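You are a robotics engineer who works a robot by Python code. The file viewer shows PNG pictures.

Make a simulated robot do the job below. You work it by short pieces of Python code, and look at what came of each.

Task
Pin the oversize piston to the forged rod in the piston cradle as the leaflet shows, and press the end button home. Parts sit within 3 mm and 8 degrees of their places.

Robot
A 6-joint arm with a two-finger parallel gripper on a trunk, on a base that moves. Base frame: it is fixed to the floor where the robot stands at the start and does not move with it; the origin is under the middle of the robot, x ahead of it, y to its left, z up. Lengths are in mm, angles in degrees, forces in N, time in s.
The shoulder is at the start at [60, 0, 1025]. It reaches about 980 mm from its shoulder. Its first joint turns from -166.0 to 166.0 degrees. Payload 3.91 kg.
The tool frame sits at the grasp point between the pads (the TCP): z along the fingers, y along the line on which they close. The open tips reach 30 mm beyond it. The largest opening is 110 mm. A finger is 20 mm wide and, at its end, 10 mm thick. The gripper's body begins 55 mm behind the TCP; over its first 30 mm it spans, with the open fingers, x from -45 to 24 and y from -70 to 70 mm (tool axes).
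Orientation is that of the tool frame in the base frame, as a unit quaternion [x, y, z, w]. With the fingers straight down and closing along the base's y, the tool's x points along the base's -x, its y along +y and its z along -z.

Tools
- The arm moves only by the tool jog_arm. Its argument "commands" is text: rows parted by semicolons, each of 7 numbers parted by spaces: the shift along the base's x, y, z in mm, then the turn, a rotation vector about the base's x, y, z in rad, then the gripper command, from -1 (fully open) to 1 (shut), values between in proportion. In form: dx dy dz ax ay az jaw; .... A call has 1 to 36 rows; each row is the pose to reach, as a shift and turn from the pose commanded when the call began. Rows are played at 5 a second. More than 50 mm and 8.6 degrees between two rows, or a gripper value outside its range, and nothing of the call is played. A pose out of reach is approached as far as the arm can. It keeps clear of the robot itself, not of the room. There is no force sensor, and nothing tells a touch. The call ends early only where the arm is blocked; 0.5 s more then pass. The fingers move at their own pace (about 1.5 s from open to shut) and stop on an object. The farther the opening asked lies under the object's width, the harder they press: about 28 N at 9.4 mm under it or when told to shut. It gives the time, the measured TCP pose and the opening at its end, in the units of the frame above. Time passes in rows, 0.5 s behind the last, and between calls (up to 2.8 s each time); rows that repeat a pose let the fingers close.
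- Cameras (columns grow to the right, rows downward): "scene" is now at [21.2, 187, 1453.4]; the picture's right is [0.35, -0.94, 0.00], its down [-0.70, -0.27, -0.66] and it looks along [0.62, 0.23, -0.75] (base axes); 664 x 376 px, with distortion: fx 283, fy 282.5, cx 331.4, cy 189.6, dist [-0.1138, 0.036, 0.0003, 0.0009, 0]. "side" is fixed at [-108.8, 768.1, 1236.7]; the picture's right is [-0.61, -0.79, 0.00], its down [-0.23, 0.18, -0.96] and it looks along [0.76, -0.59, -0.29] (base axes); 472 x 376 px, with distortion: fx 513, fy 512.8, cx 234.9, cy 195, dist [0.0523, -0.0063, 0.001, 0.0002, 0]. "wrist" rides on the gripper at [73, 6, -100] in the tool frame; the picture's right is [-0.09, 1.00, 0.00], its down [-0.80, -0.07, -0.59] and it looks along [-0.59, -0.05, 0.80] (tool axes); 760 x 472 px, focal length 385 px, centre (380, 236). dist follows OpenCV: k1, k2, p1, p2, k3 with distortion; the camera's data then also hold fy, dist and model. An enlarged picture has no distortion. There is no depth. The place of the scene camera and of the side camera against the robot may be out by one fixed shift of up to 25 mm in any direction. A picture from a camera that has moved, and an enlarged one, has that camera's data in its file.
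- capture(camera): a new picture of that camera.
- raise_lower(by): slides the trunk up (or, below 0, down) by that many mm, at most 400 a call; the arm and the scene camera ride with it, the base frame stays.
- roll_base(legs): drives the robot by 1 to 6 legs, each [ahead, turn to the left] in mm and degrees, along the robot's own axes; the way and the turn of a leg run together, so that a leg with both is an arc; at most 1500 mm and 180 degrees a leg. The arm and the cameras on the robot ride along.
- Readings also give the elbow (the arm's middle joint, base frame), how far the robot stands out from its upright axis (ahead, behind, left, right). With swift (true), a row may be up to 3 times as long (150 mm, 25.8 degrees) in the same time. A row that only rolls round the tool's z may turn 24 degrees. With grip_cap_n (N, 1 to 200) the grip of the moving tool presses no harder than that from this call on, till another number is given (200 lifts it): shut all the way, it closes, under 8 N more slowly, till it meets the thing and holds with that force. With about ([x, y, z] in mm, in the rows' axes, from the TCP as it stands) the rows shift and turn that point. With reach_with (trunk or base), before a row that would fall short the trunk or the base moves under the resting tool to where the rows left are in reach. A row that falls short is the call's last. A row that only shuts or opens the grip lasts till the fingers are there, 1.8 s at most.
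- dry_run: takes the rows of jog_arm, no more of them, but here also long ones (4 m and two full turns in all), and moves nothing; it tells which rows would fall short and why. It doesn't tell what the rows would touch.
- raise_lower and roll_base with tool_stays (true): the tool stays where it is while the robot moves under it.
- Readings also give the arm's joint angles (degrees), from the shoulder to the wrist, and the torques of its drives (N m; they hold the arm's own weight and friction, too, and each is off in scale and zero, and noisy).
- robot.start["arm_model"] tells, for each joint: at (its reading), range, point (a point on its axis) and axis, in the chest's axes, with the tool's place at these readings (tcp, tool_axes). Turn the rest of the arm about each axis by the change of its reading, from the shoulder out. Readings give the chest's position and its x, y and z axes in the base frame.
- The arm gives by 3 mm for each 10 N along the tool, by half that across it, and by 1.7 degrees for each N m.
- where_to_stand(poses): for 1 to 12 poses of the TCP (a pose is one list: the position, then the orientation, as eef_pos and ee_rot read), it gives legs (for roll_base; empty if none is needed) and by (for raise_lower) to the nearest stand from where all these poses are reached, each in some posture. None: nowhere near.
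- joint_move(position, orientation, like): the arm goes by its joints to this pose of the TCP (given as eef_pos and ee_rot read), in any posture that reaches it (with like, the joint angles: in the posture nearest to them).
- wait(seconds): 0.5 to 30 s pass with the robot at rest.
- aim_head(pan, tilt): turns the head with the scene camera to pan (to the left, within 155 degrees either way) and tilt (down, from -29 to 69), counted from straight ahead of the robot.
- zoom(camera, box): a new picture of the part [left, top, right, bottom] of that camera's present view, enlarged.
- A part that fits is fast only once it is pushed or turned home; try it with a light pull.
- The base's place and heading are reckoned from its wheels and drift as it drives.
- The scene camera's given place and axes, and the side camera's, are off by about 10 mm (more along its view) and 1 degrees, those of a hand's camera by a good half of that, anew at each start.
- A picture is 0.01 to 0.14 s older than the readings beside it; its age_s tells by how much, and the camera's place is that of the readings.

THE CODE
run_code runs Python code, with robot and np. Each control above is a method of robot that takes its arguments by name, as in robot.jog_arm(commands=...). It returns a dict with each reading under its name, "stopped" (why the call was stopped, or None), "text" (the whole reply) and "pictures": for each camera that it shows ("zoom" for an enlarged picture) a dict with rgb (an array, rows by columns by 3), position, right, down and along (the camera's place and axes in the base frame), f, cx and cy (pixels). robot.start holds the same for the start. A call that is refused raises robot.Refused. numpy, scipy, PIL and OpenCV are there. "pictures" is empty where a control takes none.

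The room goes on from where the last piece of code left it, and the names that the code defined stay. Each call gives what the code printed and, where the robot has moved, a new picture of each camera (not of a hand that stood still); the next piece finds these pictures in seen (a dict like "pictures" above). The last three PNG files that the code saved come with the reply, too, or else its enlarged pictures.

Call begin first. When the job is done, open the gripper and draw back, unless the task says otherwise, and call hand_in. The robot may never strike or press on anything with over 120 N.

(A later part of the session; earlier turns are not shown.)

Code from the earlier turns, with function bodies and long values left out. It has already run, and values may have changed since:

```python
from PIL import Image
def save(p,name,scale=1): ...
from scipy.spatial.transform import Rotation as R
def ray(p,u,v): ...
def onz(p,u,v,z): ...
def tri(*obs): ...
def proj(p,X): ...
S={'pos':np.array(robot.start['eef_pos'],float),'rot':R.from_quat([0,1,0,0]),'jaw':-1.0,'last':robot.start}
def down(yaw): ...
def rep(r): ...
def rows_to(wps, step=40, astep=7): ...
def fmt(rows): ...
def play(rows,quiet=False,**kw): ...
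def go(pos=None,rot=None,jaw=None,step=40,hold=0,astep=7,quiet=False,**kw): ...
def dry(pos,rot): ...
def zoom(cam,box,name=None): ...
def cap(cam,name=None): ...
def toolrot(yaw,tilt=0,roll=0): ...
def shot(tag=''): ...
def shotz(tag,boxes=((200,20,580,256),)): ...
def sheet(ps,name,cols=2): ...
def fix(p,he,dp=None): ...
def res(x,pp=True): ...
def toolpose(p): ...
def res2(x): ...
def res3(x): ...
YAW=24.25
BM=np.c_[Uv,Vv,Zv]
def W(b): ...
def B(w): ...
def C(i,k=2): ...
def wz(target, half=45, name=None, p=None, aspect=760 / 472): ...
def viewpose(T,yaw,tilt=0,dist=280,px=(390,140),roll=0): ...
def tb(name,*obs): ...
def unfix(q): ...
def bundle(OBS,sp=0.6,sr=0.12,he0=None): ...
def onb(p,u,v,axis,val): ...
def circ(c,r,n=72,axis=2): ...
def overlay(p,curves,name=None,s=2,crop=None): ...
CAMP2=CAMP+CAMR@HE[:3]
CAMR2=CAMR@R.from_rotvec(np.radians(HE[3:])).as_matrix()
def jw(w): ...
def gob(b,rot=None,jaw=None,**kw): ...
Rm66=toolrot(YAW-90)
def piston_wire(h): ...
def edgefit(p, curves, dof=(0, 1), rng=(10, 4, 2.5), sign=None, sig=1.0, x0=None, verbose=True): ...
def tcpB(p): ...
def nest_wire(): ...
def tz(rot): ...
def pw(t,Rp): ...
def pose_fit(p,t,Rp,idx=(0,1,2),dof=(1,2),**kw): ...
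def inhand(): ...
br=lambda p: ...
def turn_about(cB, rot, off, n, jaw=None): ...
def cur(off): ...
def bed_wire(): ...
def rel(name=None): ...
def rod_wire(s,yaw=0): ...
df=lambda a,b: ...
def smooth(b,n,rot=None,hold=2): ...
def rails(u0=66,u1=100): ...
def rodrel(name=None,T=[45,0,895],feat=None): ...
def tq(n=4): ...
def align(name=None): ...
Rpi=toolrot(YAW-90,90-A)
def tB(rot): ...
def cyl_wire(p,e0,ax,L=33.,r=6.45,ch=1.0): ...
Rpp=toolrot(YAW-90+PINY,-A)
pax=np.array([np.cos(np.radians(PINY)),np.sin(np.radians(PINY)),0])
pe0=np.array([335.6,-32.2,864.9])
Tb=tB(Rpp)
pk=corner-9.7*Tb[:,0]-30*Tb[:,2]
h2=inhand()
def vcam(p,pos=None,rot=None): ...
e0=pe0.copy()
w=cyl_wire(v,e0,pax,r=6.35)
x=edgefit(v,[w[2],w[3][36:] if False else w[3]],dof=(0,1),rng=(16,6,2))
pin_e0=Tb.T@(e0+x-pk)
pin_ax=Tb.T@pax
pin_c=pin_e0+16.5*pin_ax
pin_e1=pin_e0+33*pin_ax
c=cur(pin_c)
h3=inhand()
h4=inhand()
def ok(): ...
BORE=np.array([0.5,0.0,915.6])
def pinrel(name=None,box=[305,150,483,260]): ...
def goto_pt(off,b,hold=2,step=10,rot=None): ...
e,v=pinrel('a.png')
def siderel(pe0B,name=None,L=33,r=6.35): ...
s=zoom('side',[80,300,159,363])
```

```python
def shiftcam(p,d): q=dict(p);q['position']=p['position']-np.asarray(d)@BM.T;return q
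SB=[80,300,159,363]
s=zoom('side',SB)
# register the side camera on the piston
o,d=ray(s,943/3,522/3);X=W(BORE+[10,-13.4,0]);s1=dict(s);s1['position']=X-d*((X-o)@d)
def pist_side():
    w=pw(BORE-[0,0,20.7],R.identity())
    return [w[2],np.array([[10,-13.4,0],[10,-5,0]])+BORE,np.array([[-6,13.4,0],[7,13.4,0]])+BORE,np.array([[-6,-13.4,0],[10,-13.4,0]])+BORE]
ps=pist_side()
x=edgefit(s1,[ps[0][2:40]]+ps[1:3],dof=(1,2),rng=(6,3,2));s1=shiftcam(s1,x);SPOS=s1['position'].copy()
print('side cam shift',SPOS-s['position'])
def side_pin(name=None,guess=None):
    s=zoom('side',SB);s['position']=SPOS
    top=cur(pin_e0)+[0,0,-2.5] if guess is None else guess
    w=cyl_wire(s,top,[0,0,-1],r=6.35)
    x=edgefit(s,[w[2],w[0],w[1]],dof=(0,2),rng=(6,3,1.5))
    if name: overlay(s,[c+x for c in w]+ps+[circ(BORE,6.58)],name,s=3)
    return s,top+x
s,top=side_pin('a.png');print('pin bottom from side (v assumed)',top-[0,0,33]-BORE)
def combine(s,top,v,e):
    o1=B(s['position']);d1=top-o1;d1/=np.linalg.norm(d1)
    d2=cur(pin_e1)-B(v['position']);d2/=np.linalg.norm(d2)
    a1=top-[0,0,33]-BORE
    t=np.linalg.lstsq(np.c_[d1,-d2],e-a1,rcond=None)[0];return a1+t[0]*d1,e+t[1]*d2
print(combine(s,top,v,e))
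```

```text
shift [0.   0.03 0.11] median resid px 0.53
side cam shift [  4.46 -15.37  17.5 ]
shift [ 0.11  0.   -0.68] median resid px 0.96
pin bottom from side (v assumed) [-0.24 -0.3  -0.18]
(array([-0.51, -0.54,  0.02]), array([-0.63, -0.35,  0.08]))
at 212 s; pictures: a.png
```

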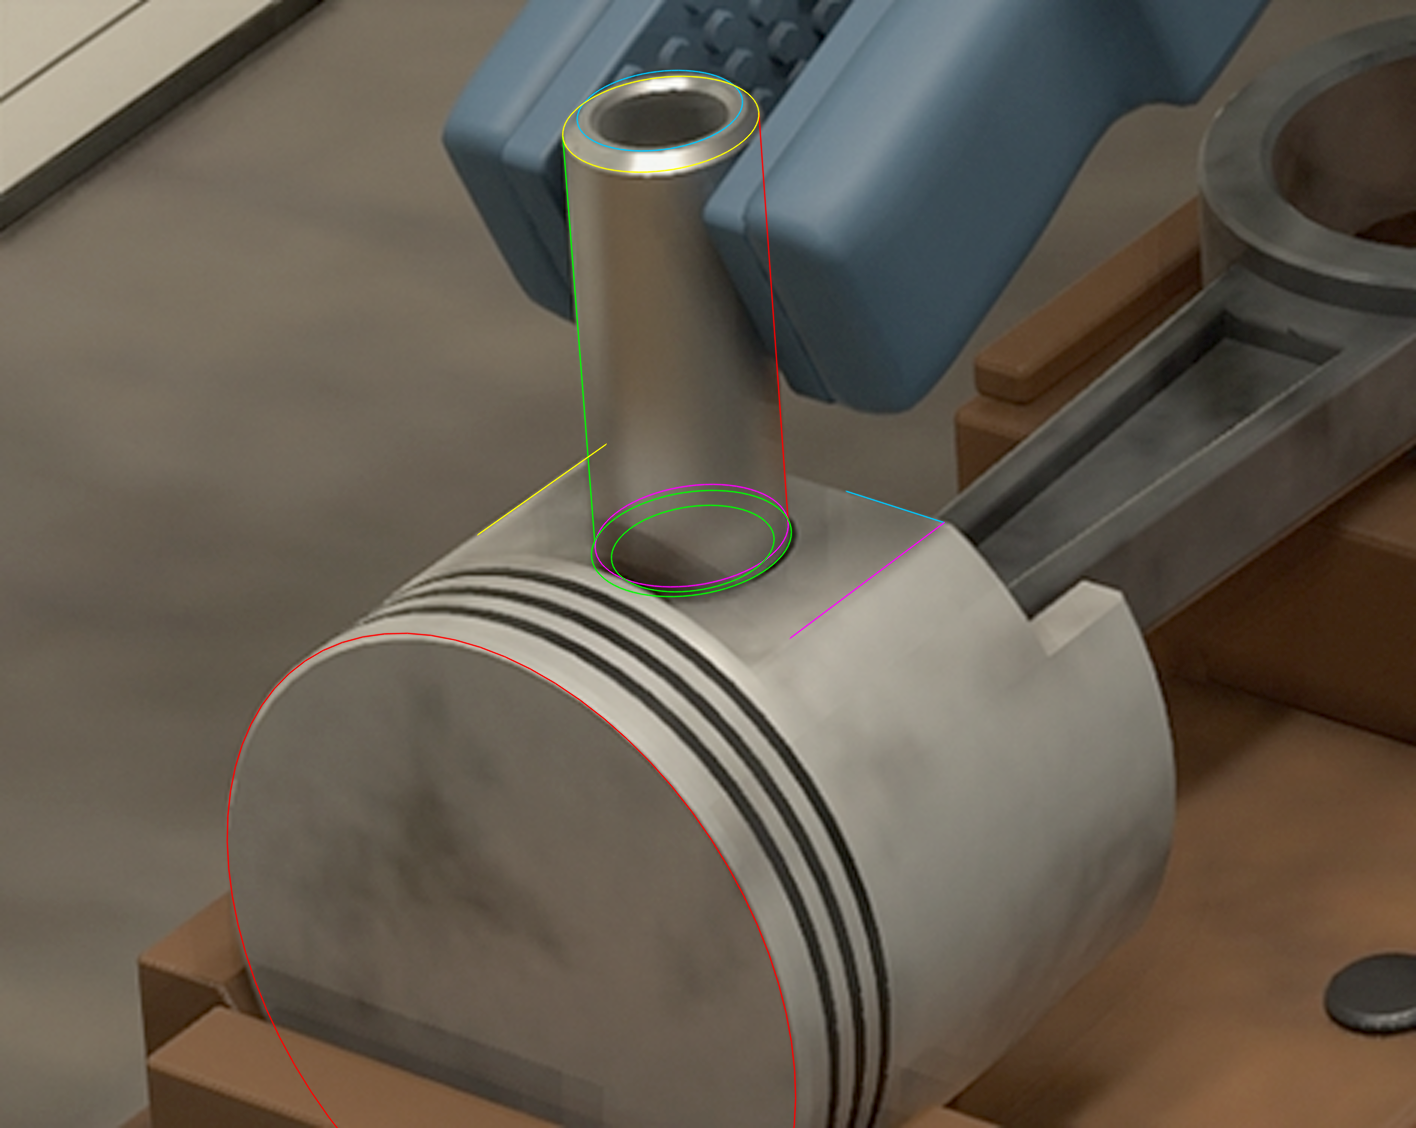

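```python
t0=tq(3);print(t0)
for zz in (917.4,916.0,914.5,913):
    r=goto_pt(pin_e1,[0.65,0.05,zz]);t=tq(3);print(zz,t-t0,r['grip_width'])
    if abs(t[1]-t0[1])>2 or abs(t[0]-t0[0])>2: break
e,v=pinrel('a.png');s,top=side_pin('b.png');print(top-[0,0,33]-BORE)
```

```text
[ -0.03 -21.73   1.    -8.27   0.52   0.56  -0.05]
917.4 [-0.03  0.13  0.04  0.04 -0.01  0.01  0.  ] 11.7
916.0 [-0.06  0.02  0.02 -0.19  0.06  0.01 -0.01] 11.7
914.5 [-0.12  0.17 -0.01 -0.02  0.03 -0.03  0.  ] 11.7
913 [-0.18  0.22  0.02  0.15  0.    0.02  0.  ] 11.7
shift [-1.86 -0.2   0.  ] median resid px 0.64
pin bottom minus bore [ 2.01  0.25 -2.6 ]
shift [-0.75  0.   -0.34] median resid px 1.04
[-0.6   0.05 -5.44]
at 219 s; pictures: scene, wrist, side, a.png, b.png
```

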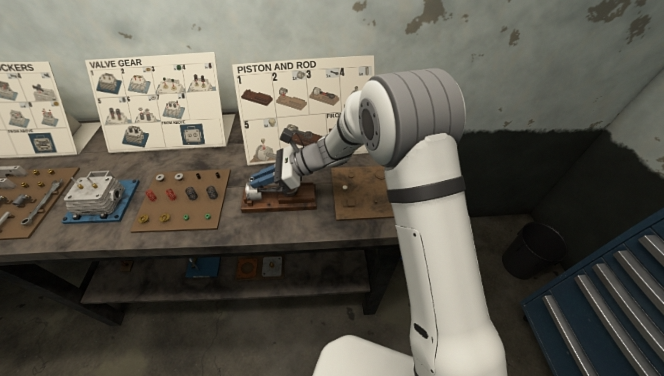

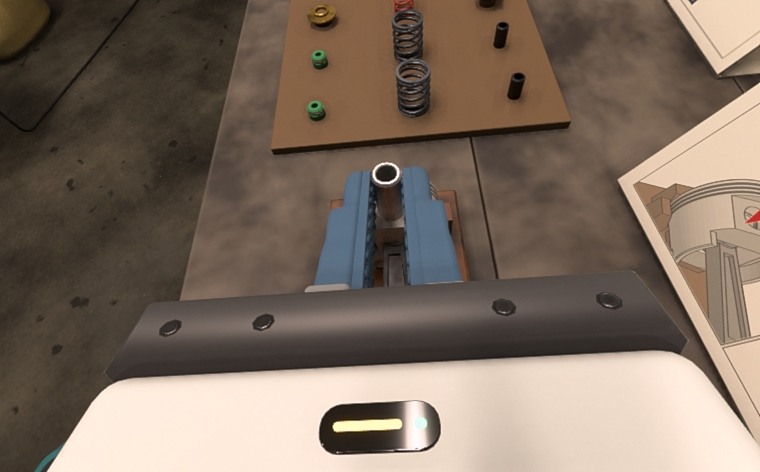

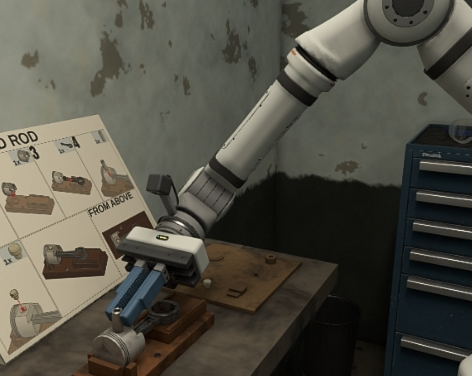

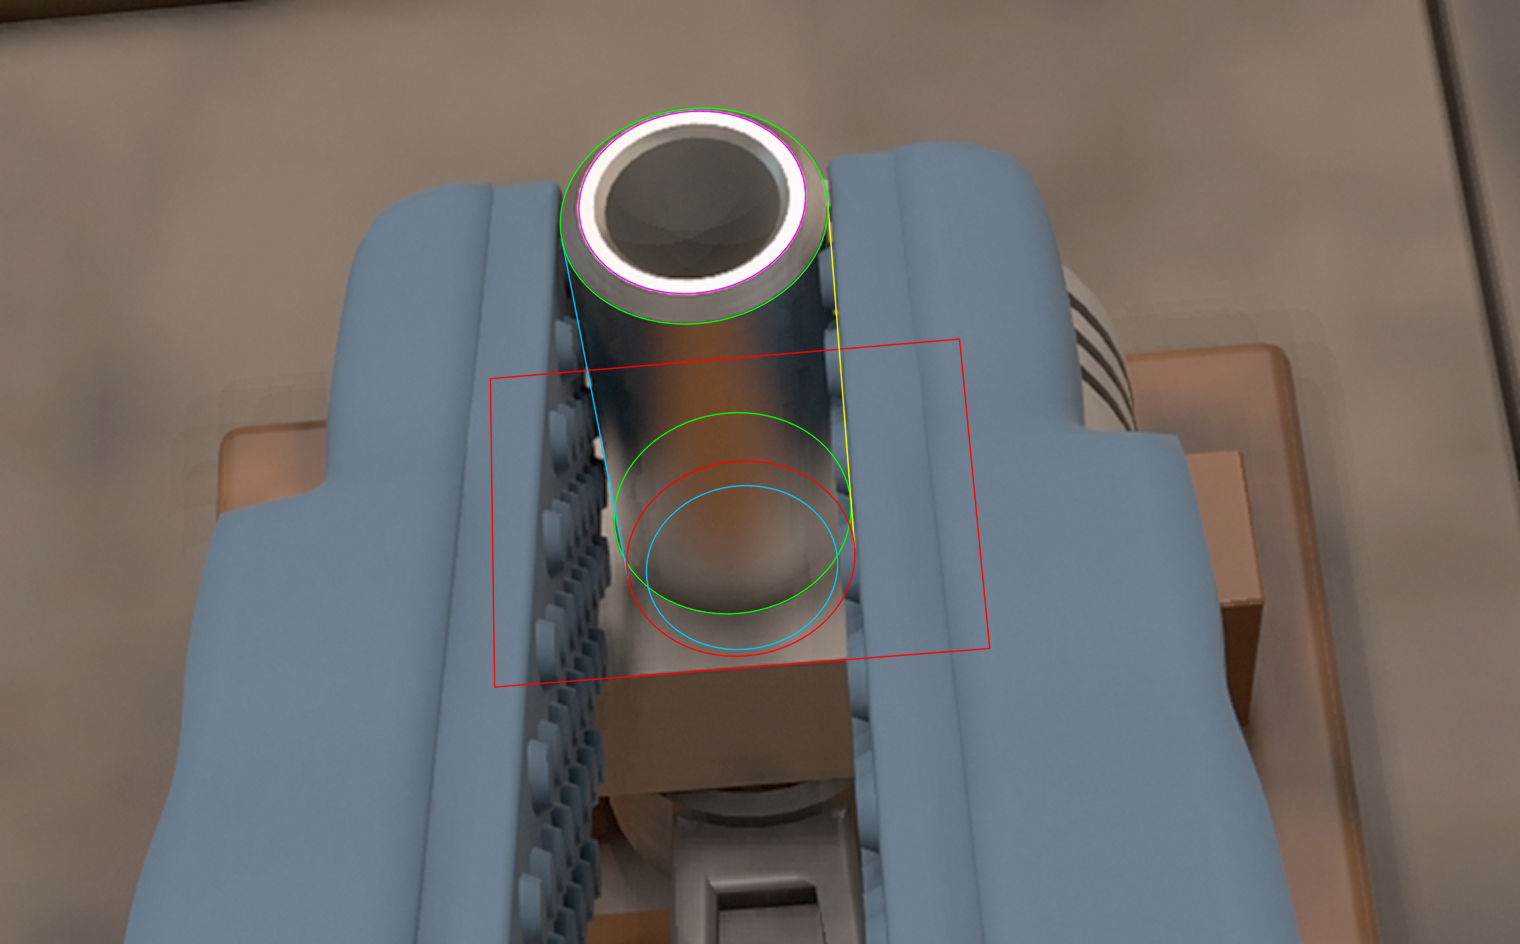

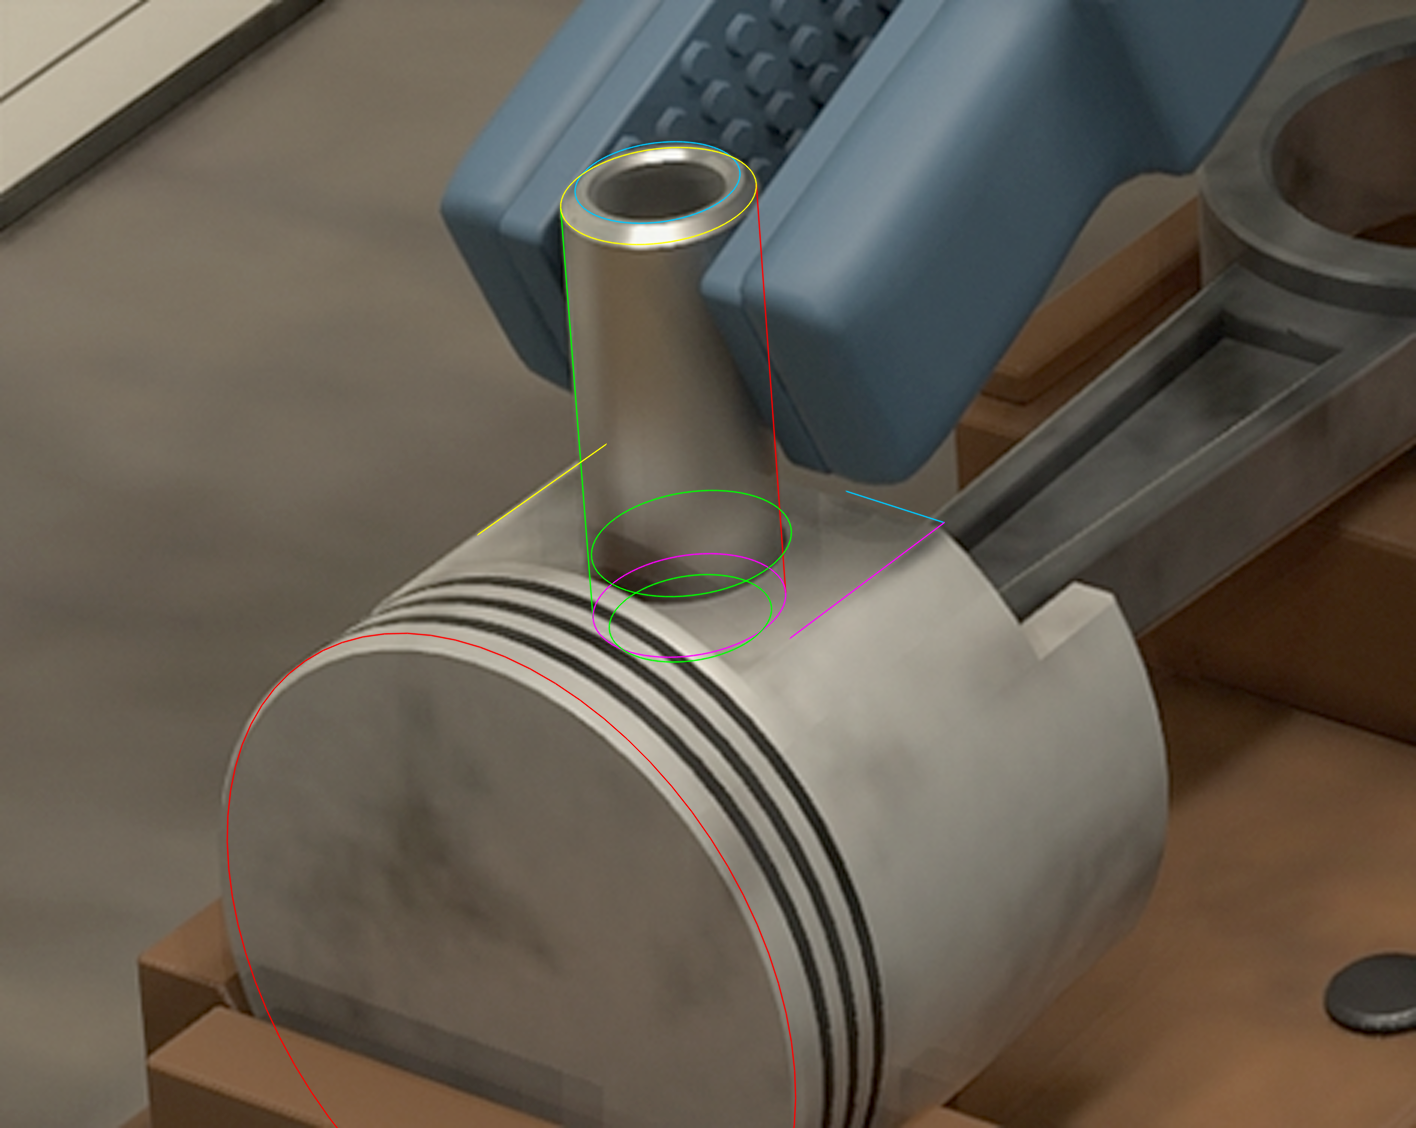

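```python
for uu,zz in ((1.3,911.5),(1.35,909.5)):
    r=goto_pt(pin_e1,[uu,0.05,zz]);t=tq(3);print(zz,t-t0,r['grip_width'])
    if abs(t[1]-t0[1])>2 or abs(t[0]-t0[0])>2: break
s,top=side_pin('b.png');print(top-[0,0,33]-BORE)
```

```text
911.5 [-0.1   0.08  0.05 -0.03  0.04 -0.02 -0.  ] 11.7
909.5 [-0.04  0.    0.03  0.02  0.01  0.    0.  ] 11.7
shift [-1.42  0.    0.23] median resid px 1.01
[-0.57  0.05 -8.37]
at 223 s; pictures: scene, wrist, side, b.png
```

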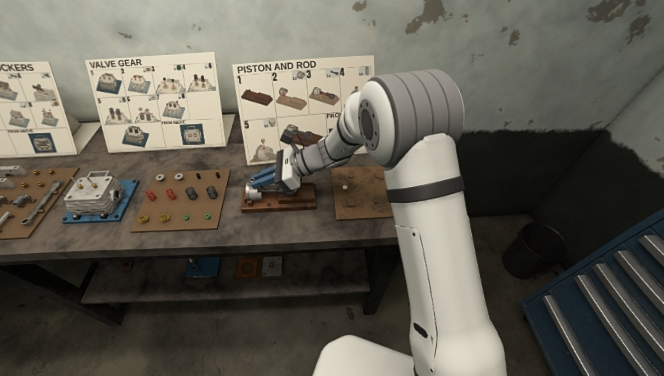

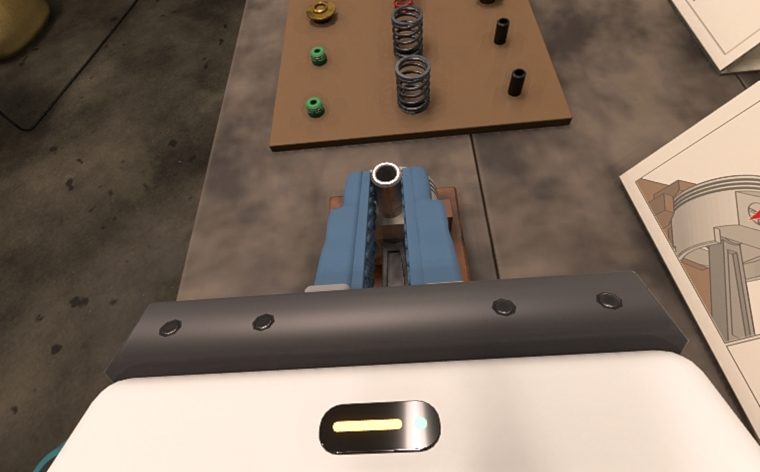

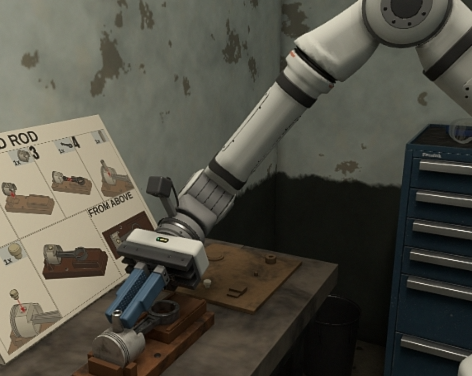

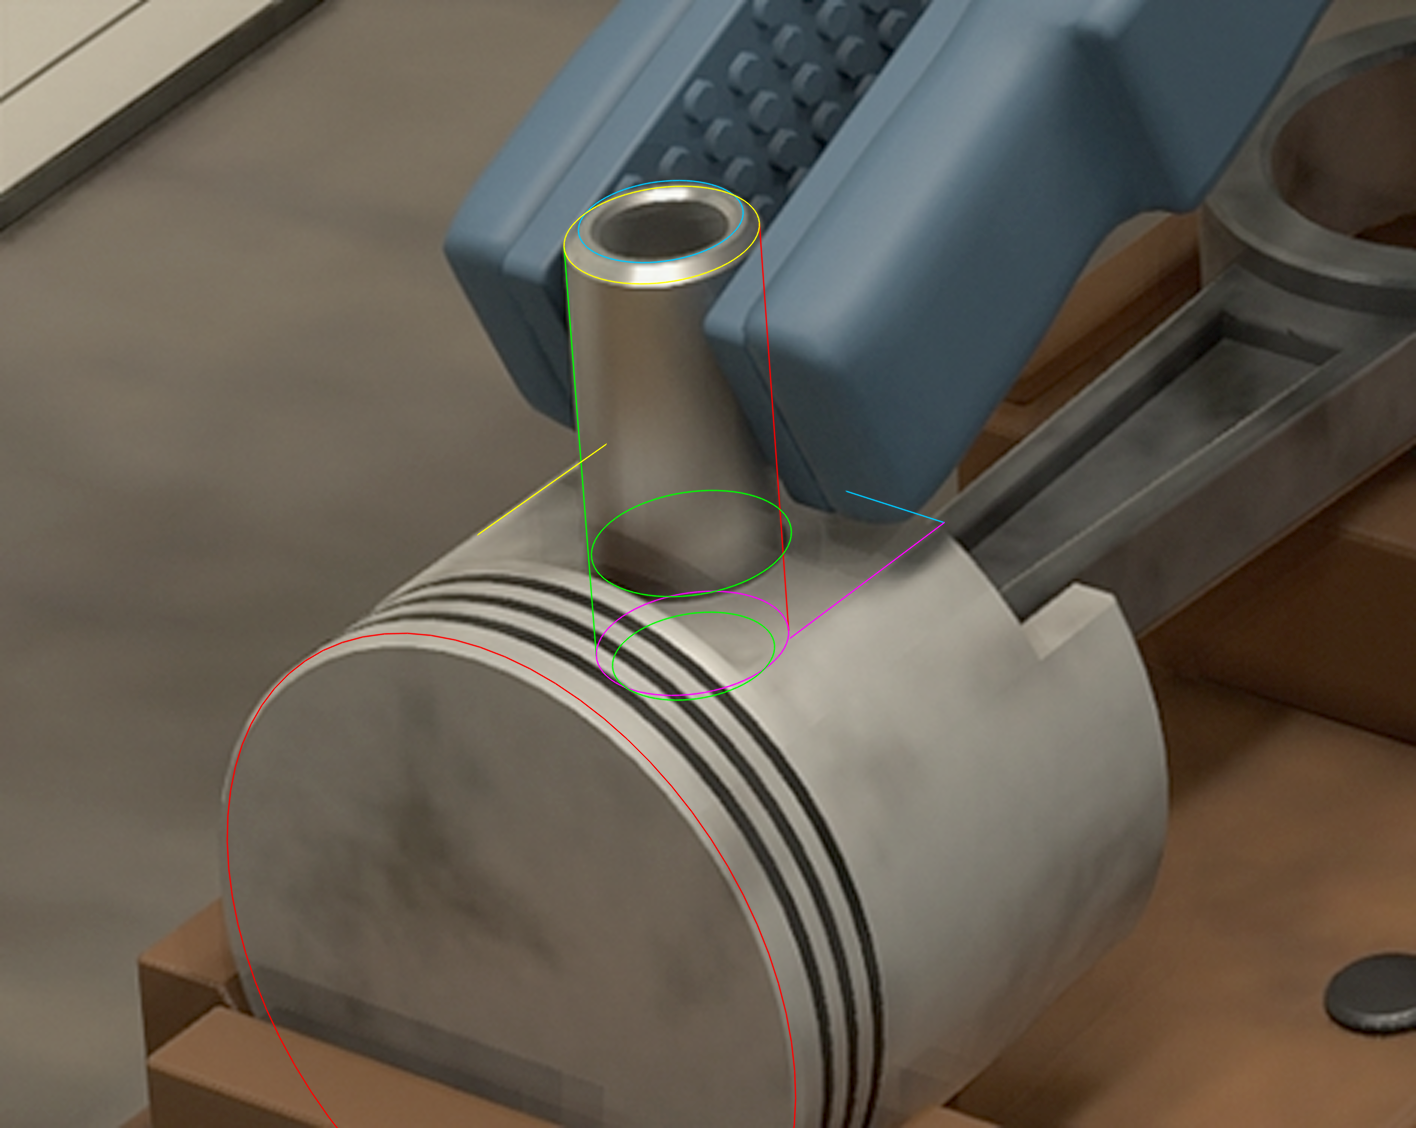

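```python
r=goto_pt(pin_e1,[1.35,0.05,908]);print(tq(2)-t0)
go(jaw=jw(13),hold=1,quiet=True);go(jaw=jw(20),hold=4,quiet=True);print(S['last']['grip_width'])
s=zoom('side',SB);Image.fromarray(br(s)).resize((944,752),Image.BICUBIC).save('b.png')
z=zoom('wrist',[305,150,483,260],'a.png')
```

```text
[-0.09 -0.04  0.02  0.06 -0.   -0.01 -0.  ]
20.0
at 226 s; pictures: scene, wrist, side, b.png, a.png
```

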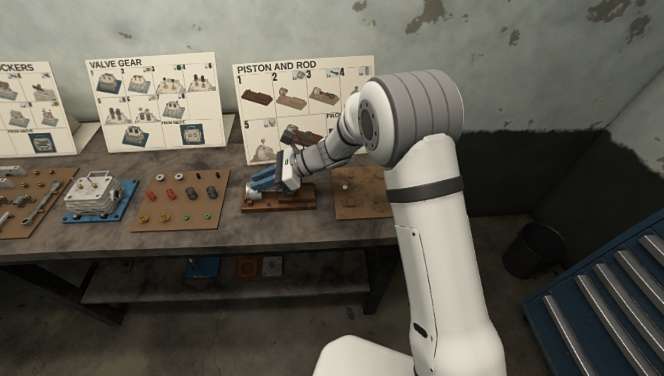

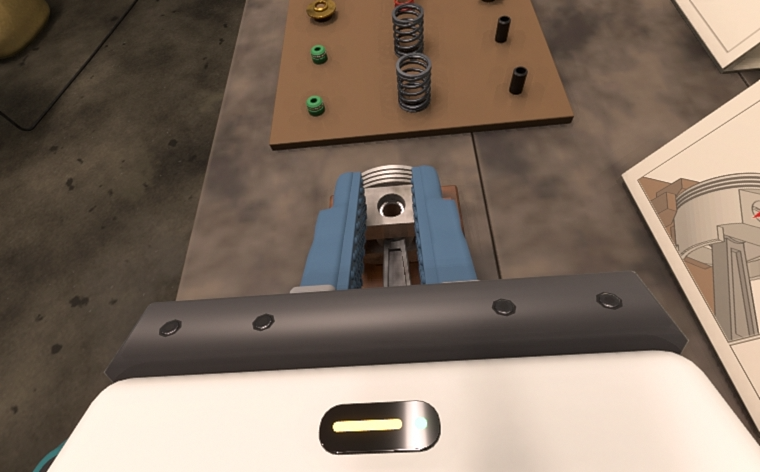

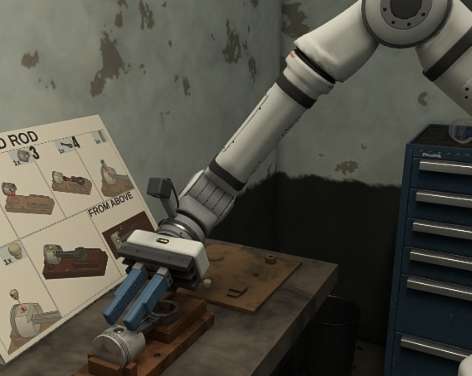

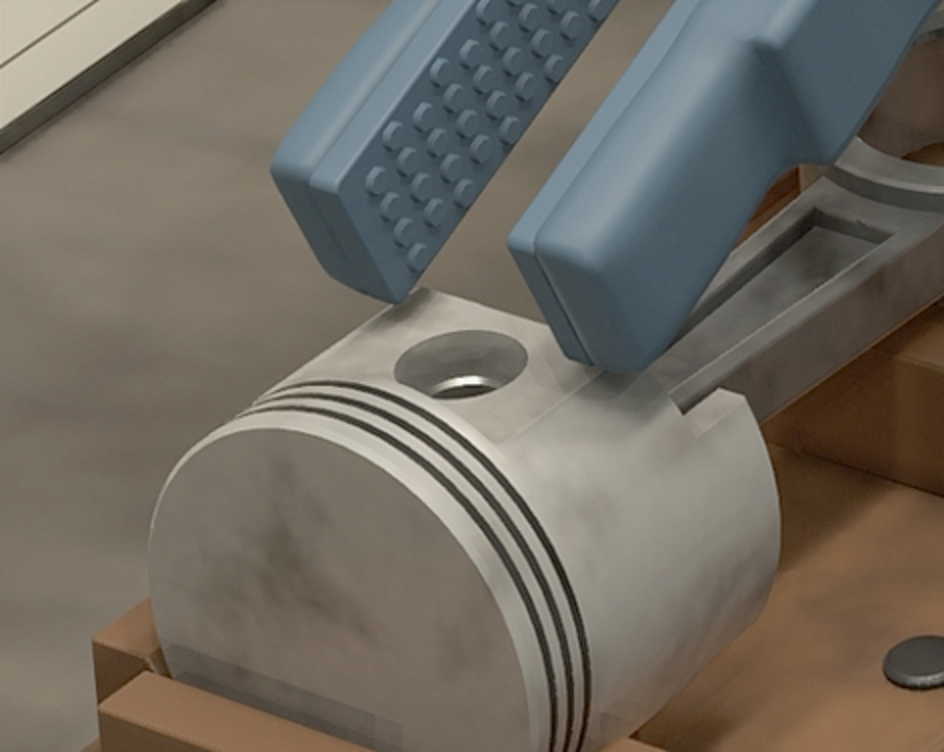

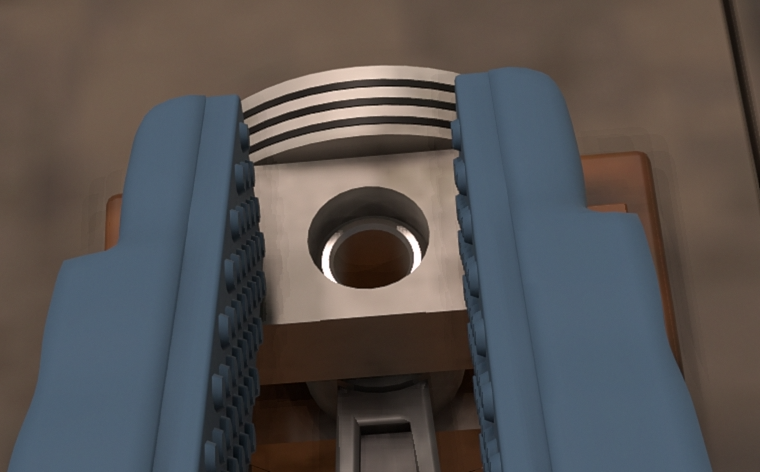

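```python
v=vcam(z)
x=edgefit(v,[circ(BORE+[-1.8,0,0],6.58)],rng=(20,6,2))+[-1.8,0,0]
for d in(3.5,4.2,5):
    pass
xz=edgefit(v,[circ(BORE+x-[0,0,4.2],5.35)[8:65],circ(BORE+x-[0,0,4.2],4.5)[8:65]],dof=(2,),rng=(5,2))
print('pin depth',4.2-xz[2])
overlay(v,[circ(BORE+x,6.58),circ(BORE+x-[0,0,4.2]+xz,5.35)],'a.png',crop=(250,130,500,340),s=3)
b=B(S['pos'])
gob(b+[3,0,15],step=5,quiet=True);gob(b+[30,0,50],quiet=True)
gob([200,21,975],Rm66,jw(30),quiet=True)
BT=np.array([249.15,20.85,871.8])
gob(BT+[3,0,50],hold=3)
def btn_wire(c): 
    c=np.asarray(c,float);return [circ(c,5.3),circ(c-[0,0,1.1],6.4),circ(c-[0,0,5.5],6.4),circ(c-[0,0,12.2],4)]
p=wz(W(BT-[0,0,4]),14);v=vcam(p)
w=btn_wire(BT);x=edgefit(v,[w[1][np.r_[55:72,0:18]]],rng=(20,6,2))
overlay(v,[c+x for c in w],'b.png',crop=(230,80,530,400),s=3)
```

```text
shift [1.42 0.38 0.  ] median resid px 0.29
shift [0.   0.   0.02] median resid px 1.03
pin depth 4.176459240742537
t 232.1 B meas [251.65  20.75 922.2 ] cmd [252.15  20.85 921.8 ] roterr(B) [ 0.06 -0.1  -0.01] w 30.0 stop None
shift [-1.55  0.47  0.  ] median resid px 0.18
at 232 s; pictures: scene, wrist, side, a.png, b.png
```

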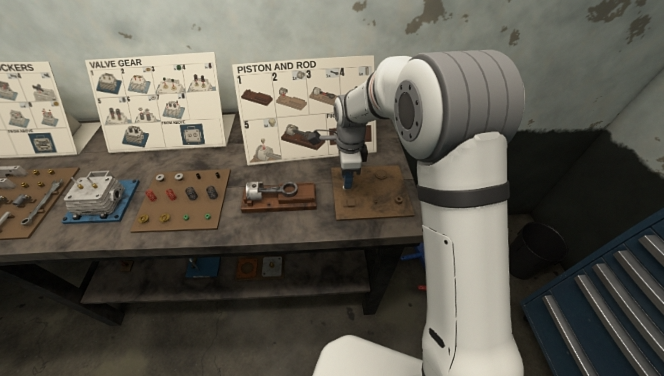

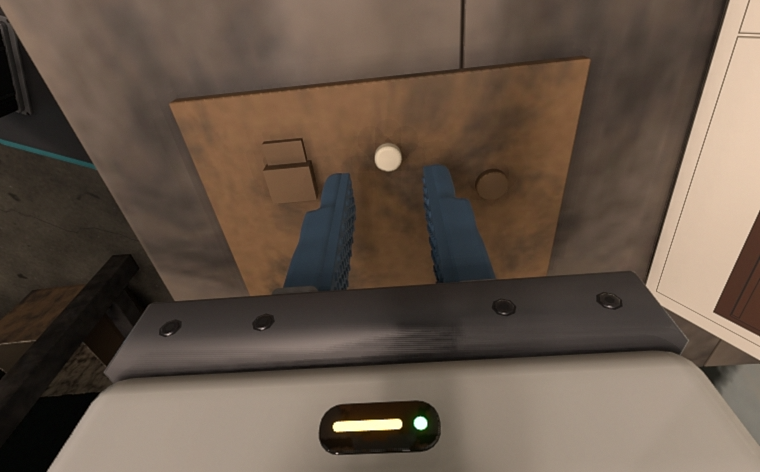

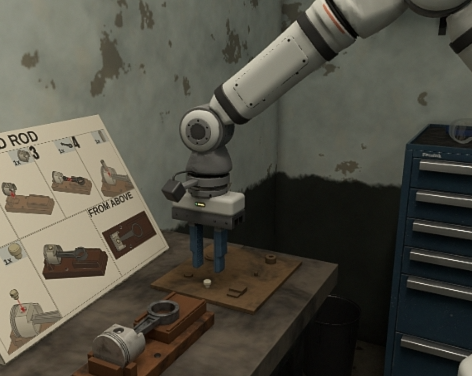

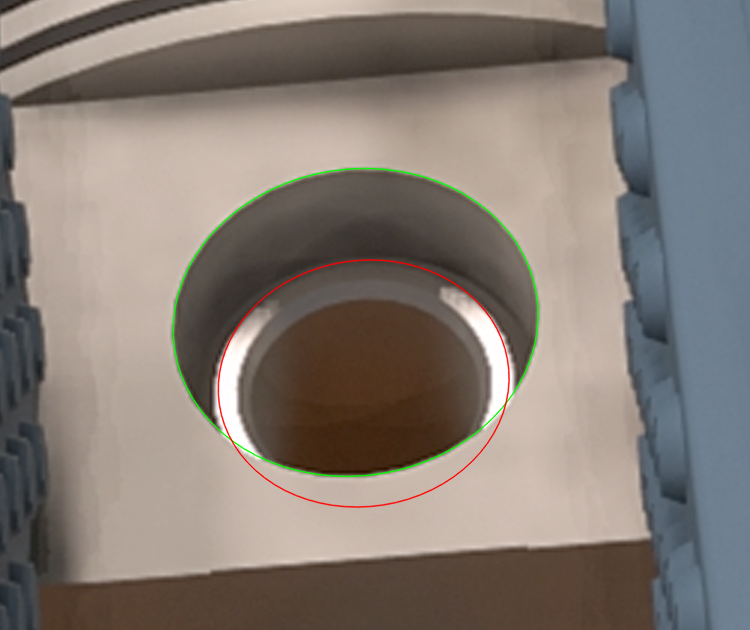

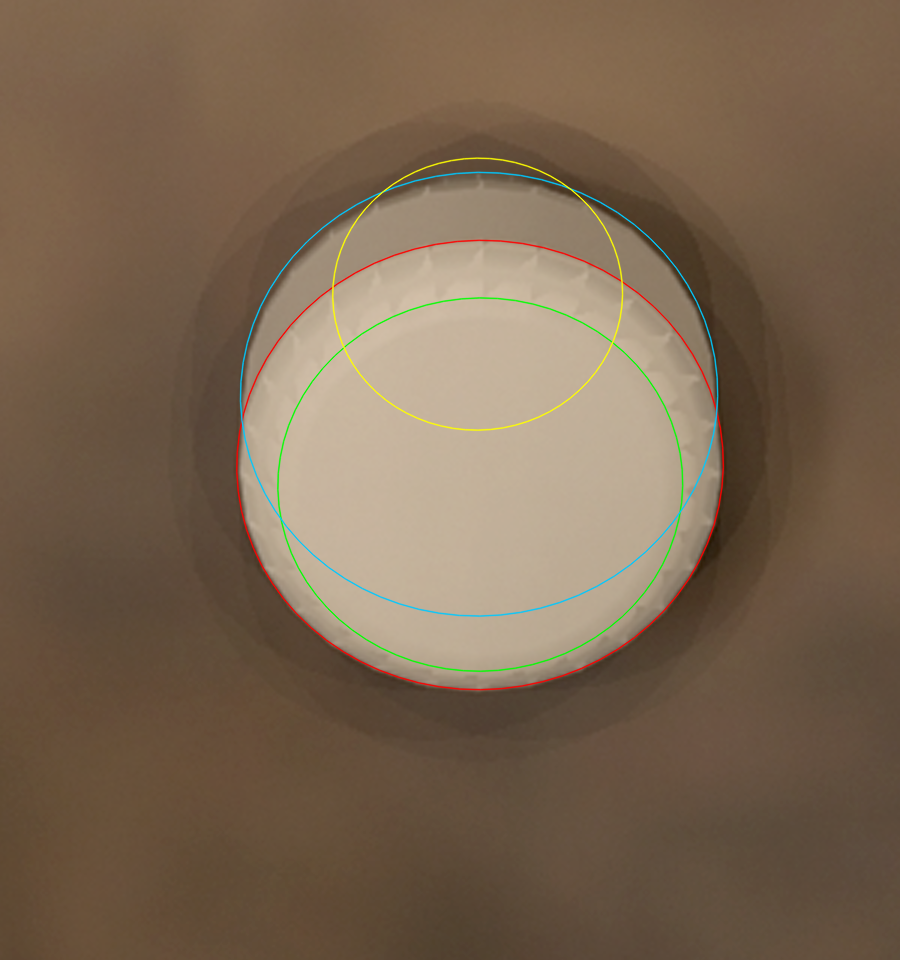

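```python
gob([251.0,21.3,904],jaw=jw(22),step=10,hold=1,quiet=True)
gob([251.0,21.3,897.3],step=10,hold=2)
p=wz(W(BT-[0,0,4]),14);v=vcam(p)
w=btn_wire(BT+[-1.5,0.4,0]);x=edgefit(v,[w[1][np.r_[55:72,0:18]]],rng=(20,6,2));print(BT+[-1.5,0.4,0]+x)
overlay(v,[c+x for c in w],'a.png',s=1)
s=zoom('side',[168,252,247,315]);Image.fromarray(br(s)).resize((1416,1128),Image.BICUBIC).save('b.png')
```

```text
t 233.9 B meas [250.34  21.01 896.9 ] cmd [251.   21.3 897.3] roterr(B) [ 0.06 -0.1  -0.01] w 22.1 stop None
shift [ 0.23 -0.22  0.  ] median resid px 0.27
[247.88  21.03 871.8 ]
at 234 s; pictures: scene, wrist, side, a.png, b.png
```

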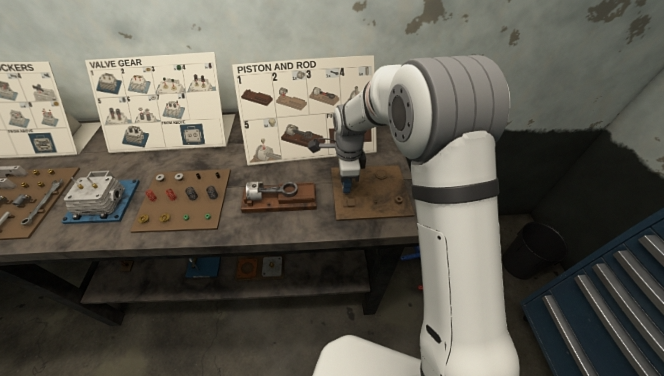

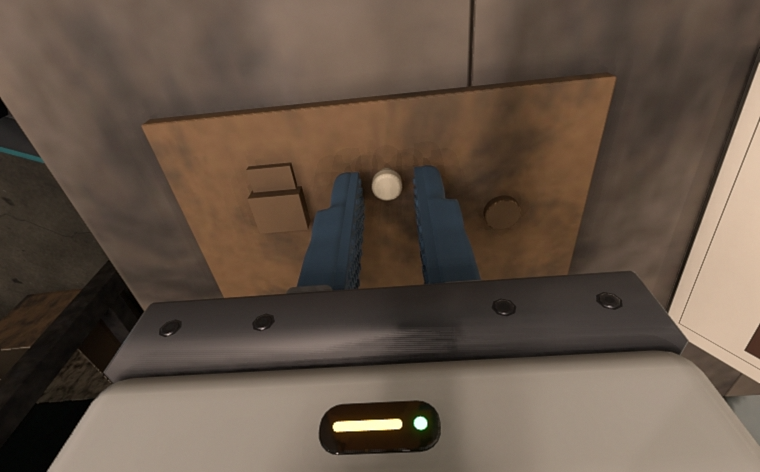

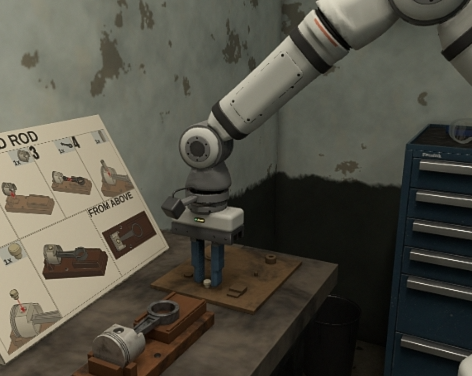

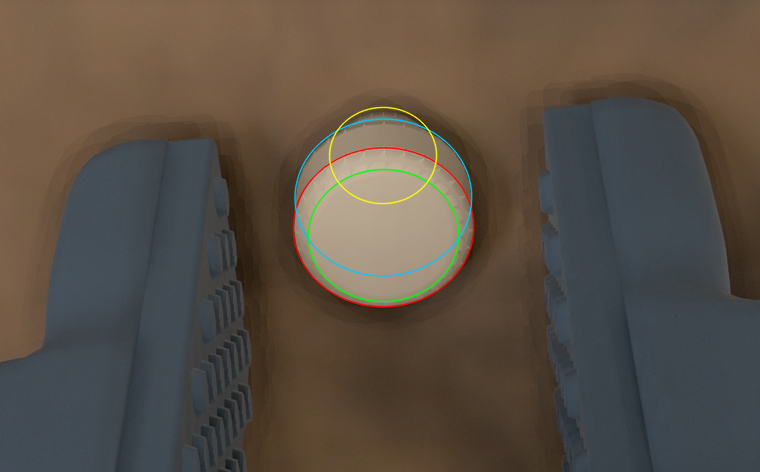

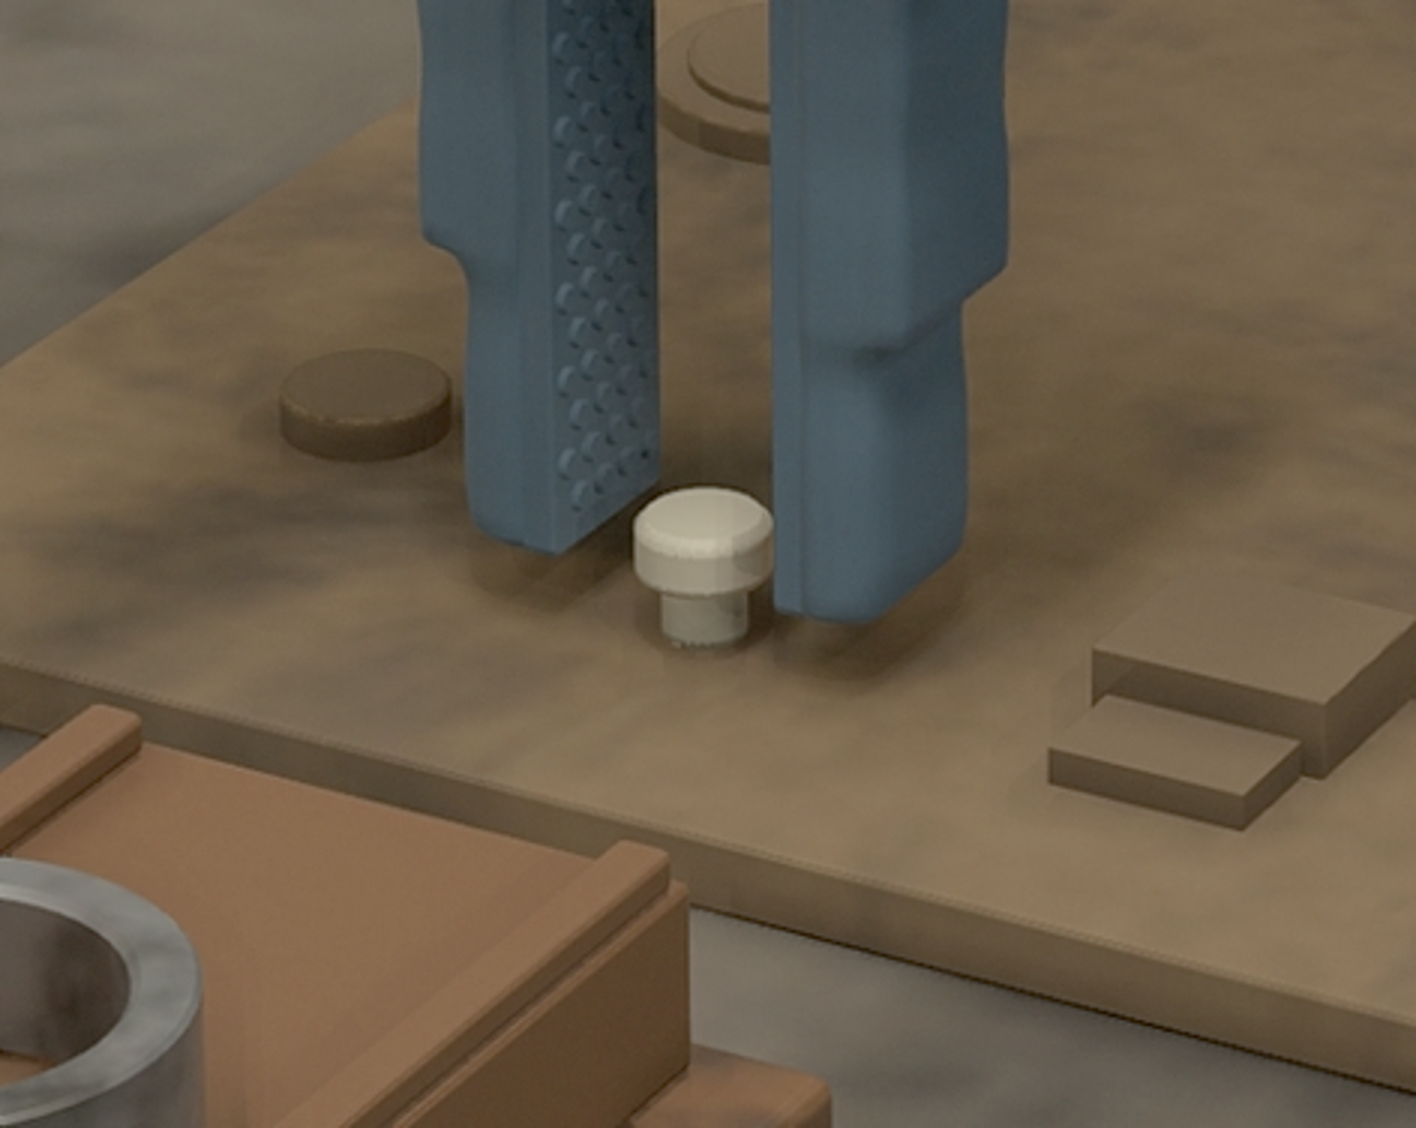

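```python
go(jaw=jw(17),hold=2,quiet=True);go(jaw=jw(13.5),hold=2,quiet=True);go(jaw=jw(10),hold=2,quiet=True)
gob(B(S['pos']),jaw=1,hold=4)
h0=inhand();bk=B(S['pos'])
gob(bk+[0,0,3],step=1.5,hold=3)
h1=inhand()
r=robot.wait(seconds=3);print(r['grip_width'])
h2=inhand()
sheet([br(h0),br(h2),df(h0,h1),df(h1,h2)],'a.png')
s=zoom('side',[168,252,247,315]);Image.fromarray(br(s)).resize((944,752),Image.BICUBIC).save('b.png')
```

```text
t 238.1 B meas [250.28  21.36 897.2 ] cmd [251.   21.3 897.3] roterr(B) [-0.03 -0.16  0.09] w 11.1 stop None
t 239.2 B meas [249.32  20.7  899.3 ] cmd [251.   21.3 900.3] roterr(B) [-0.03 -0.16  0.09] w 11.1 stop None
11.1
at 242 s; pictures: scene, wrist, side, a.png, b.png
```

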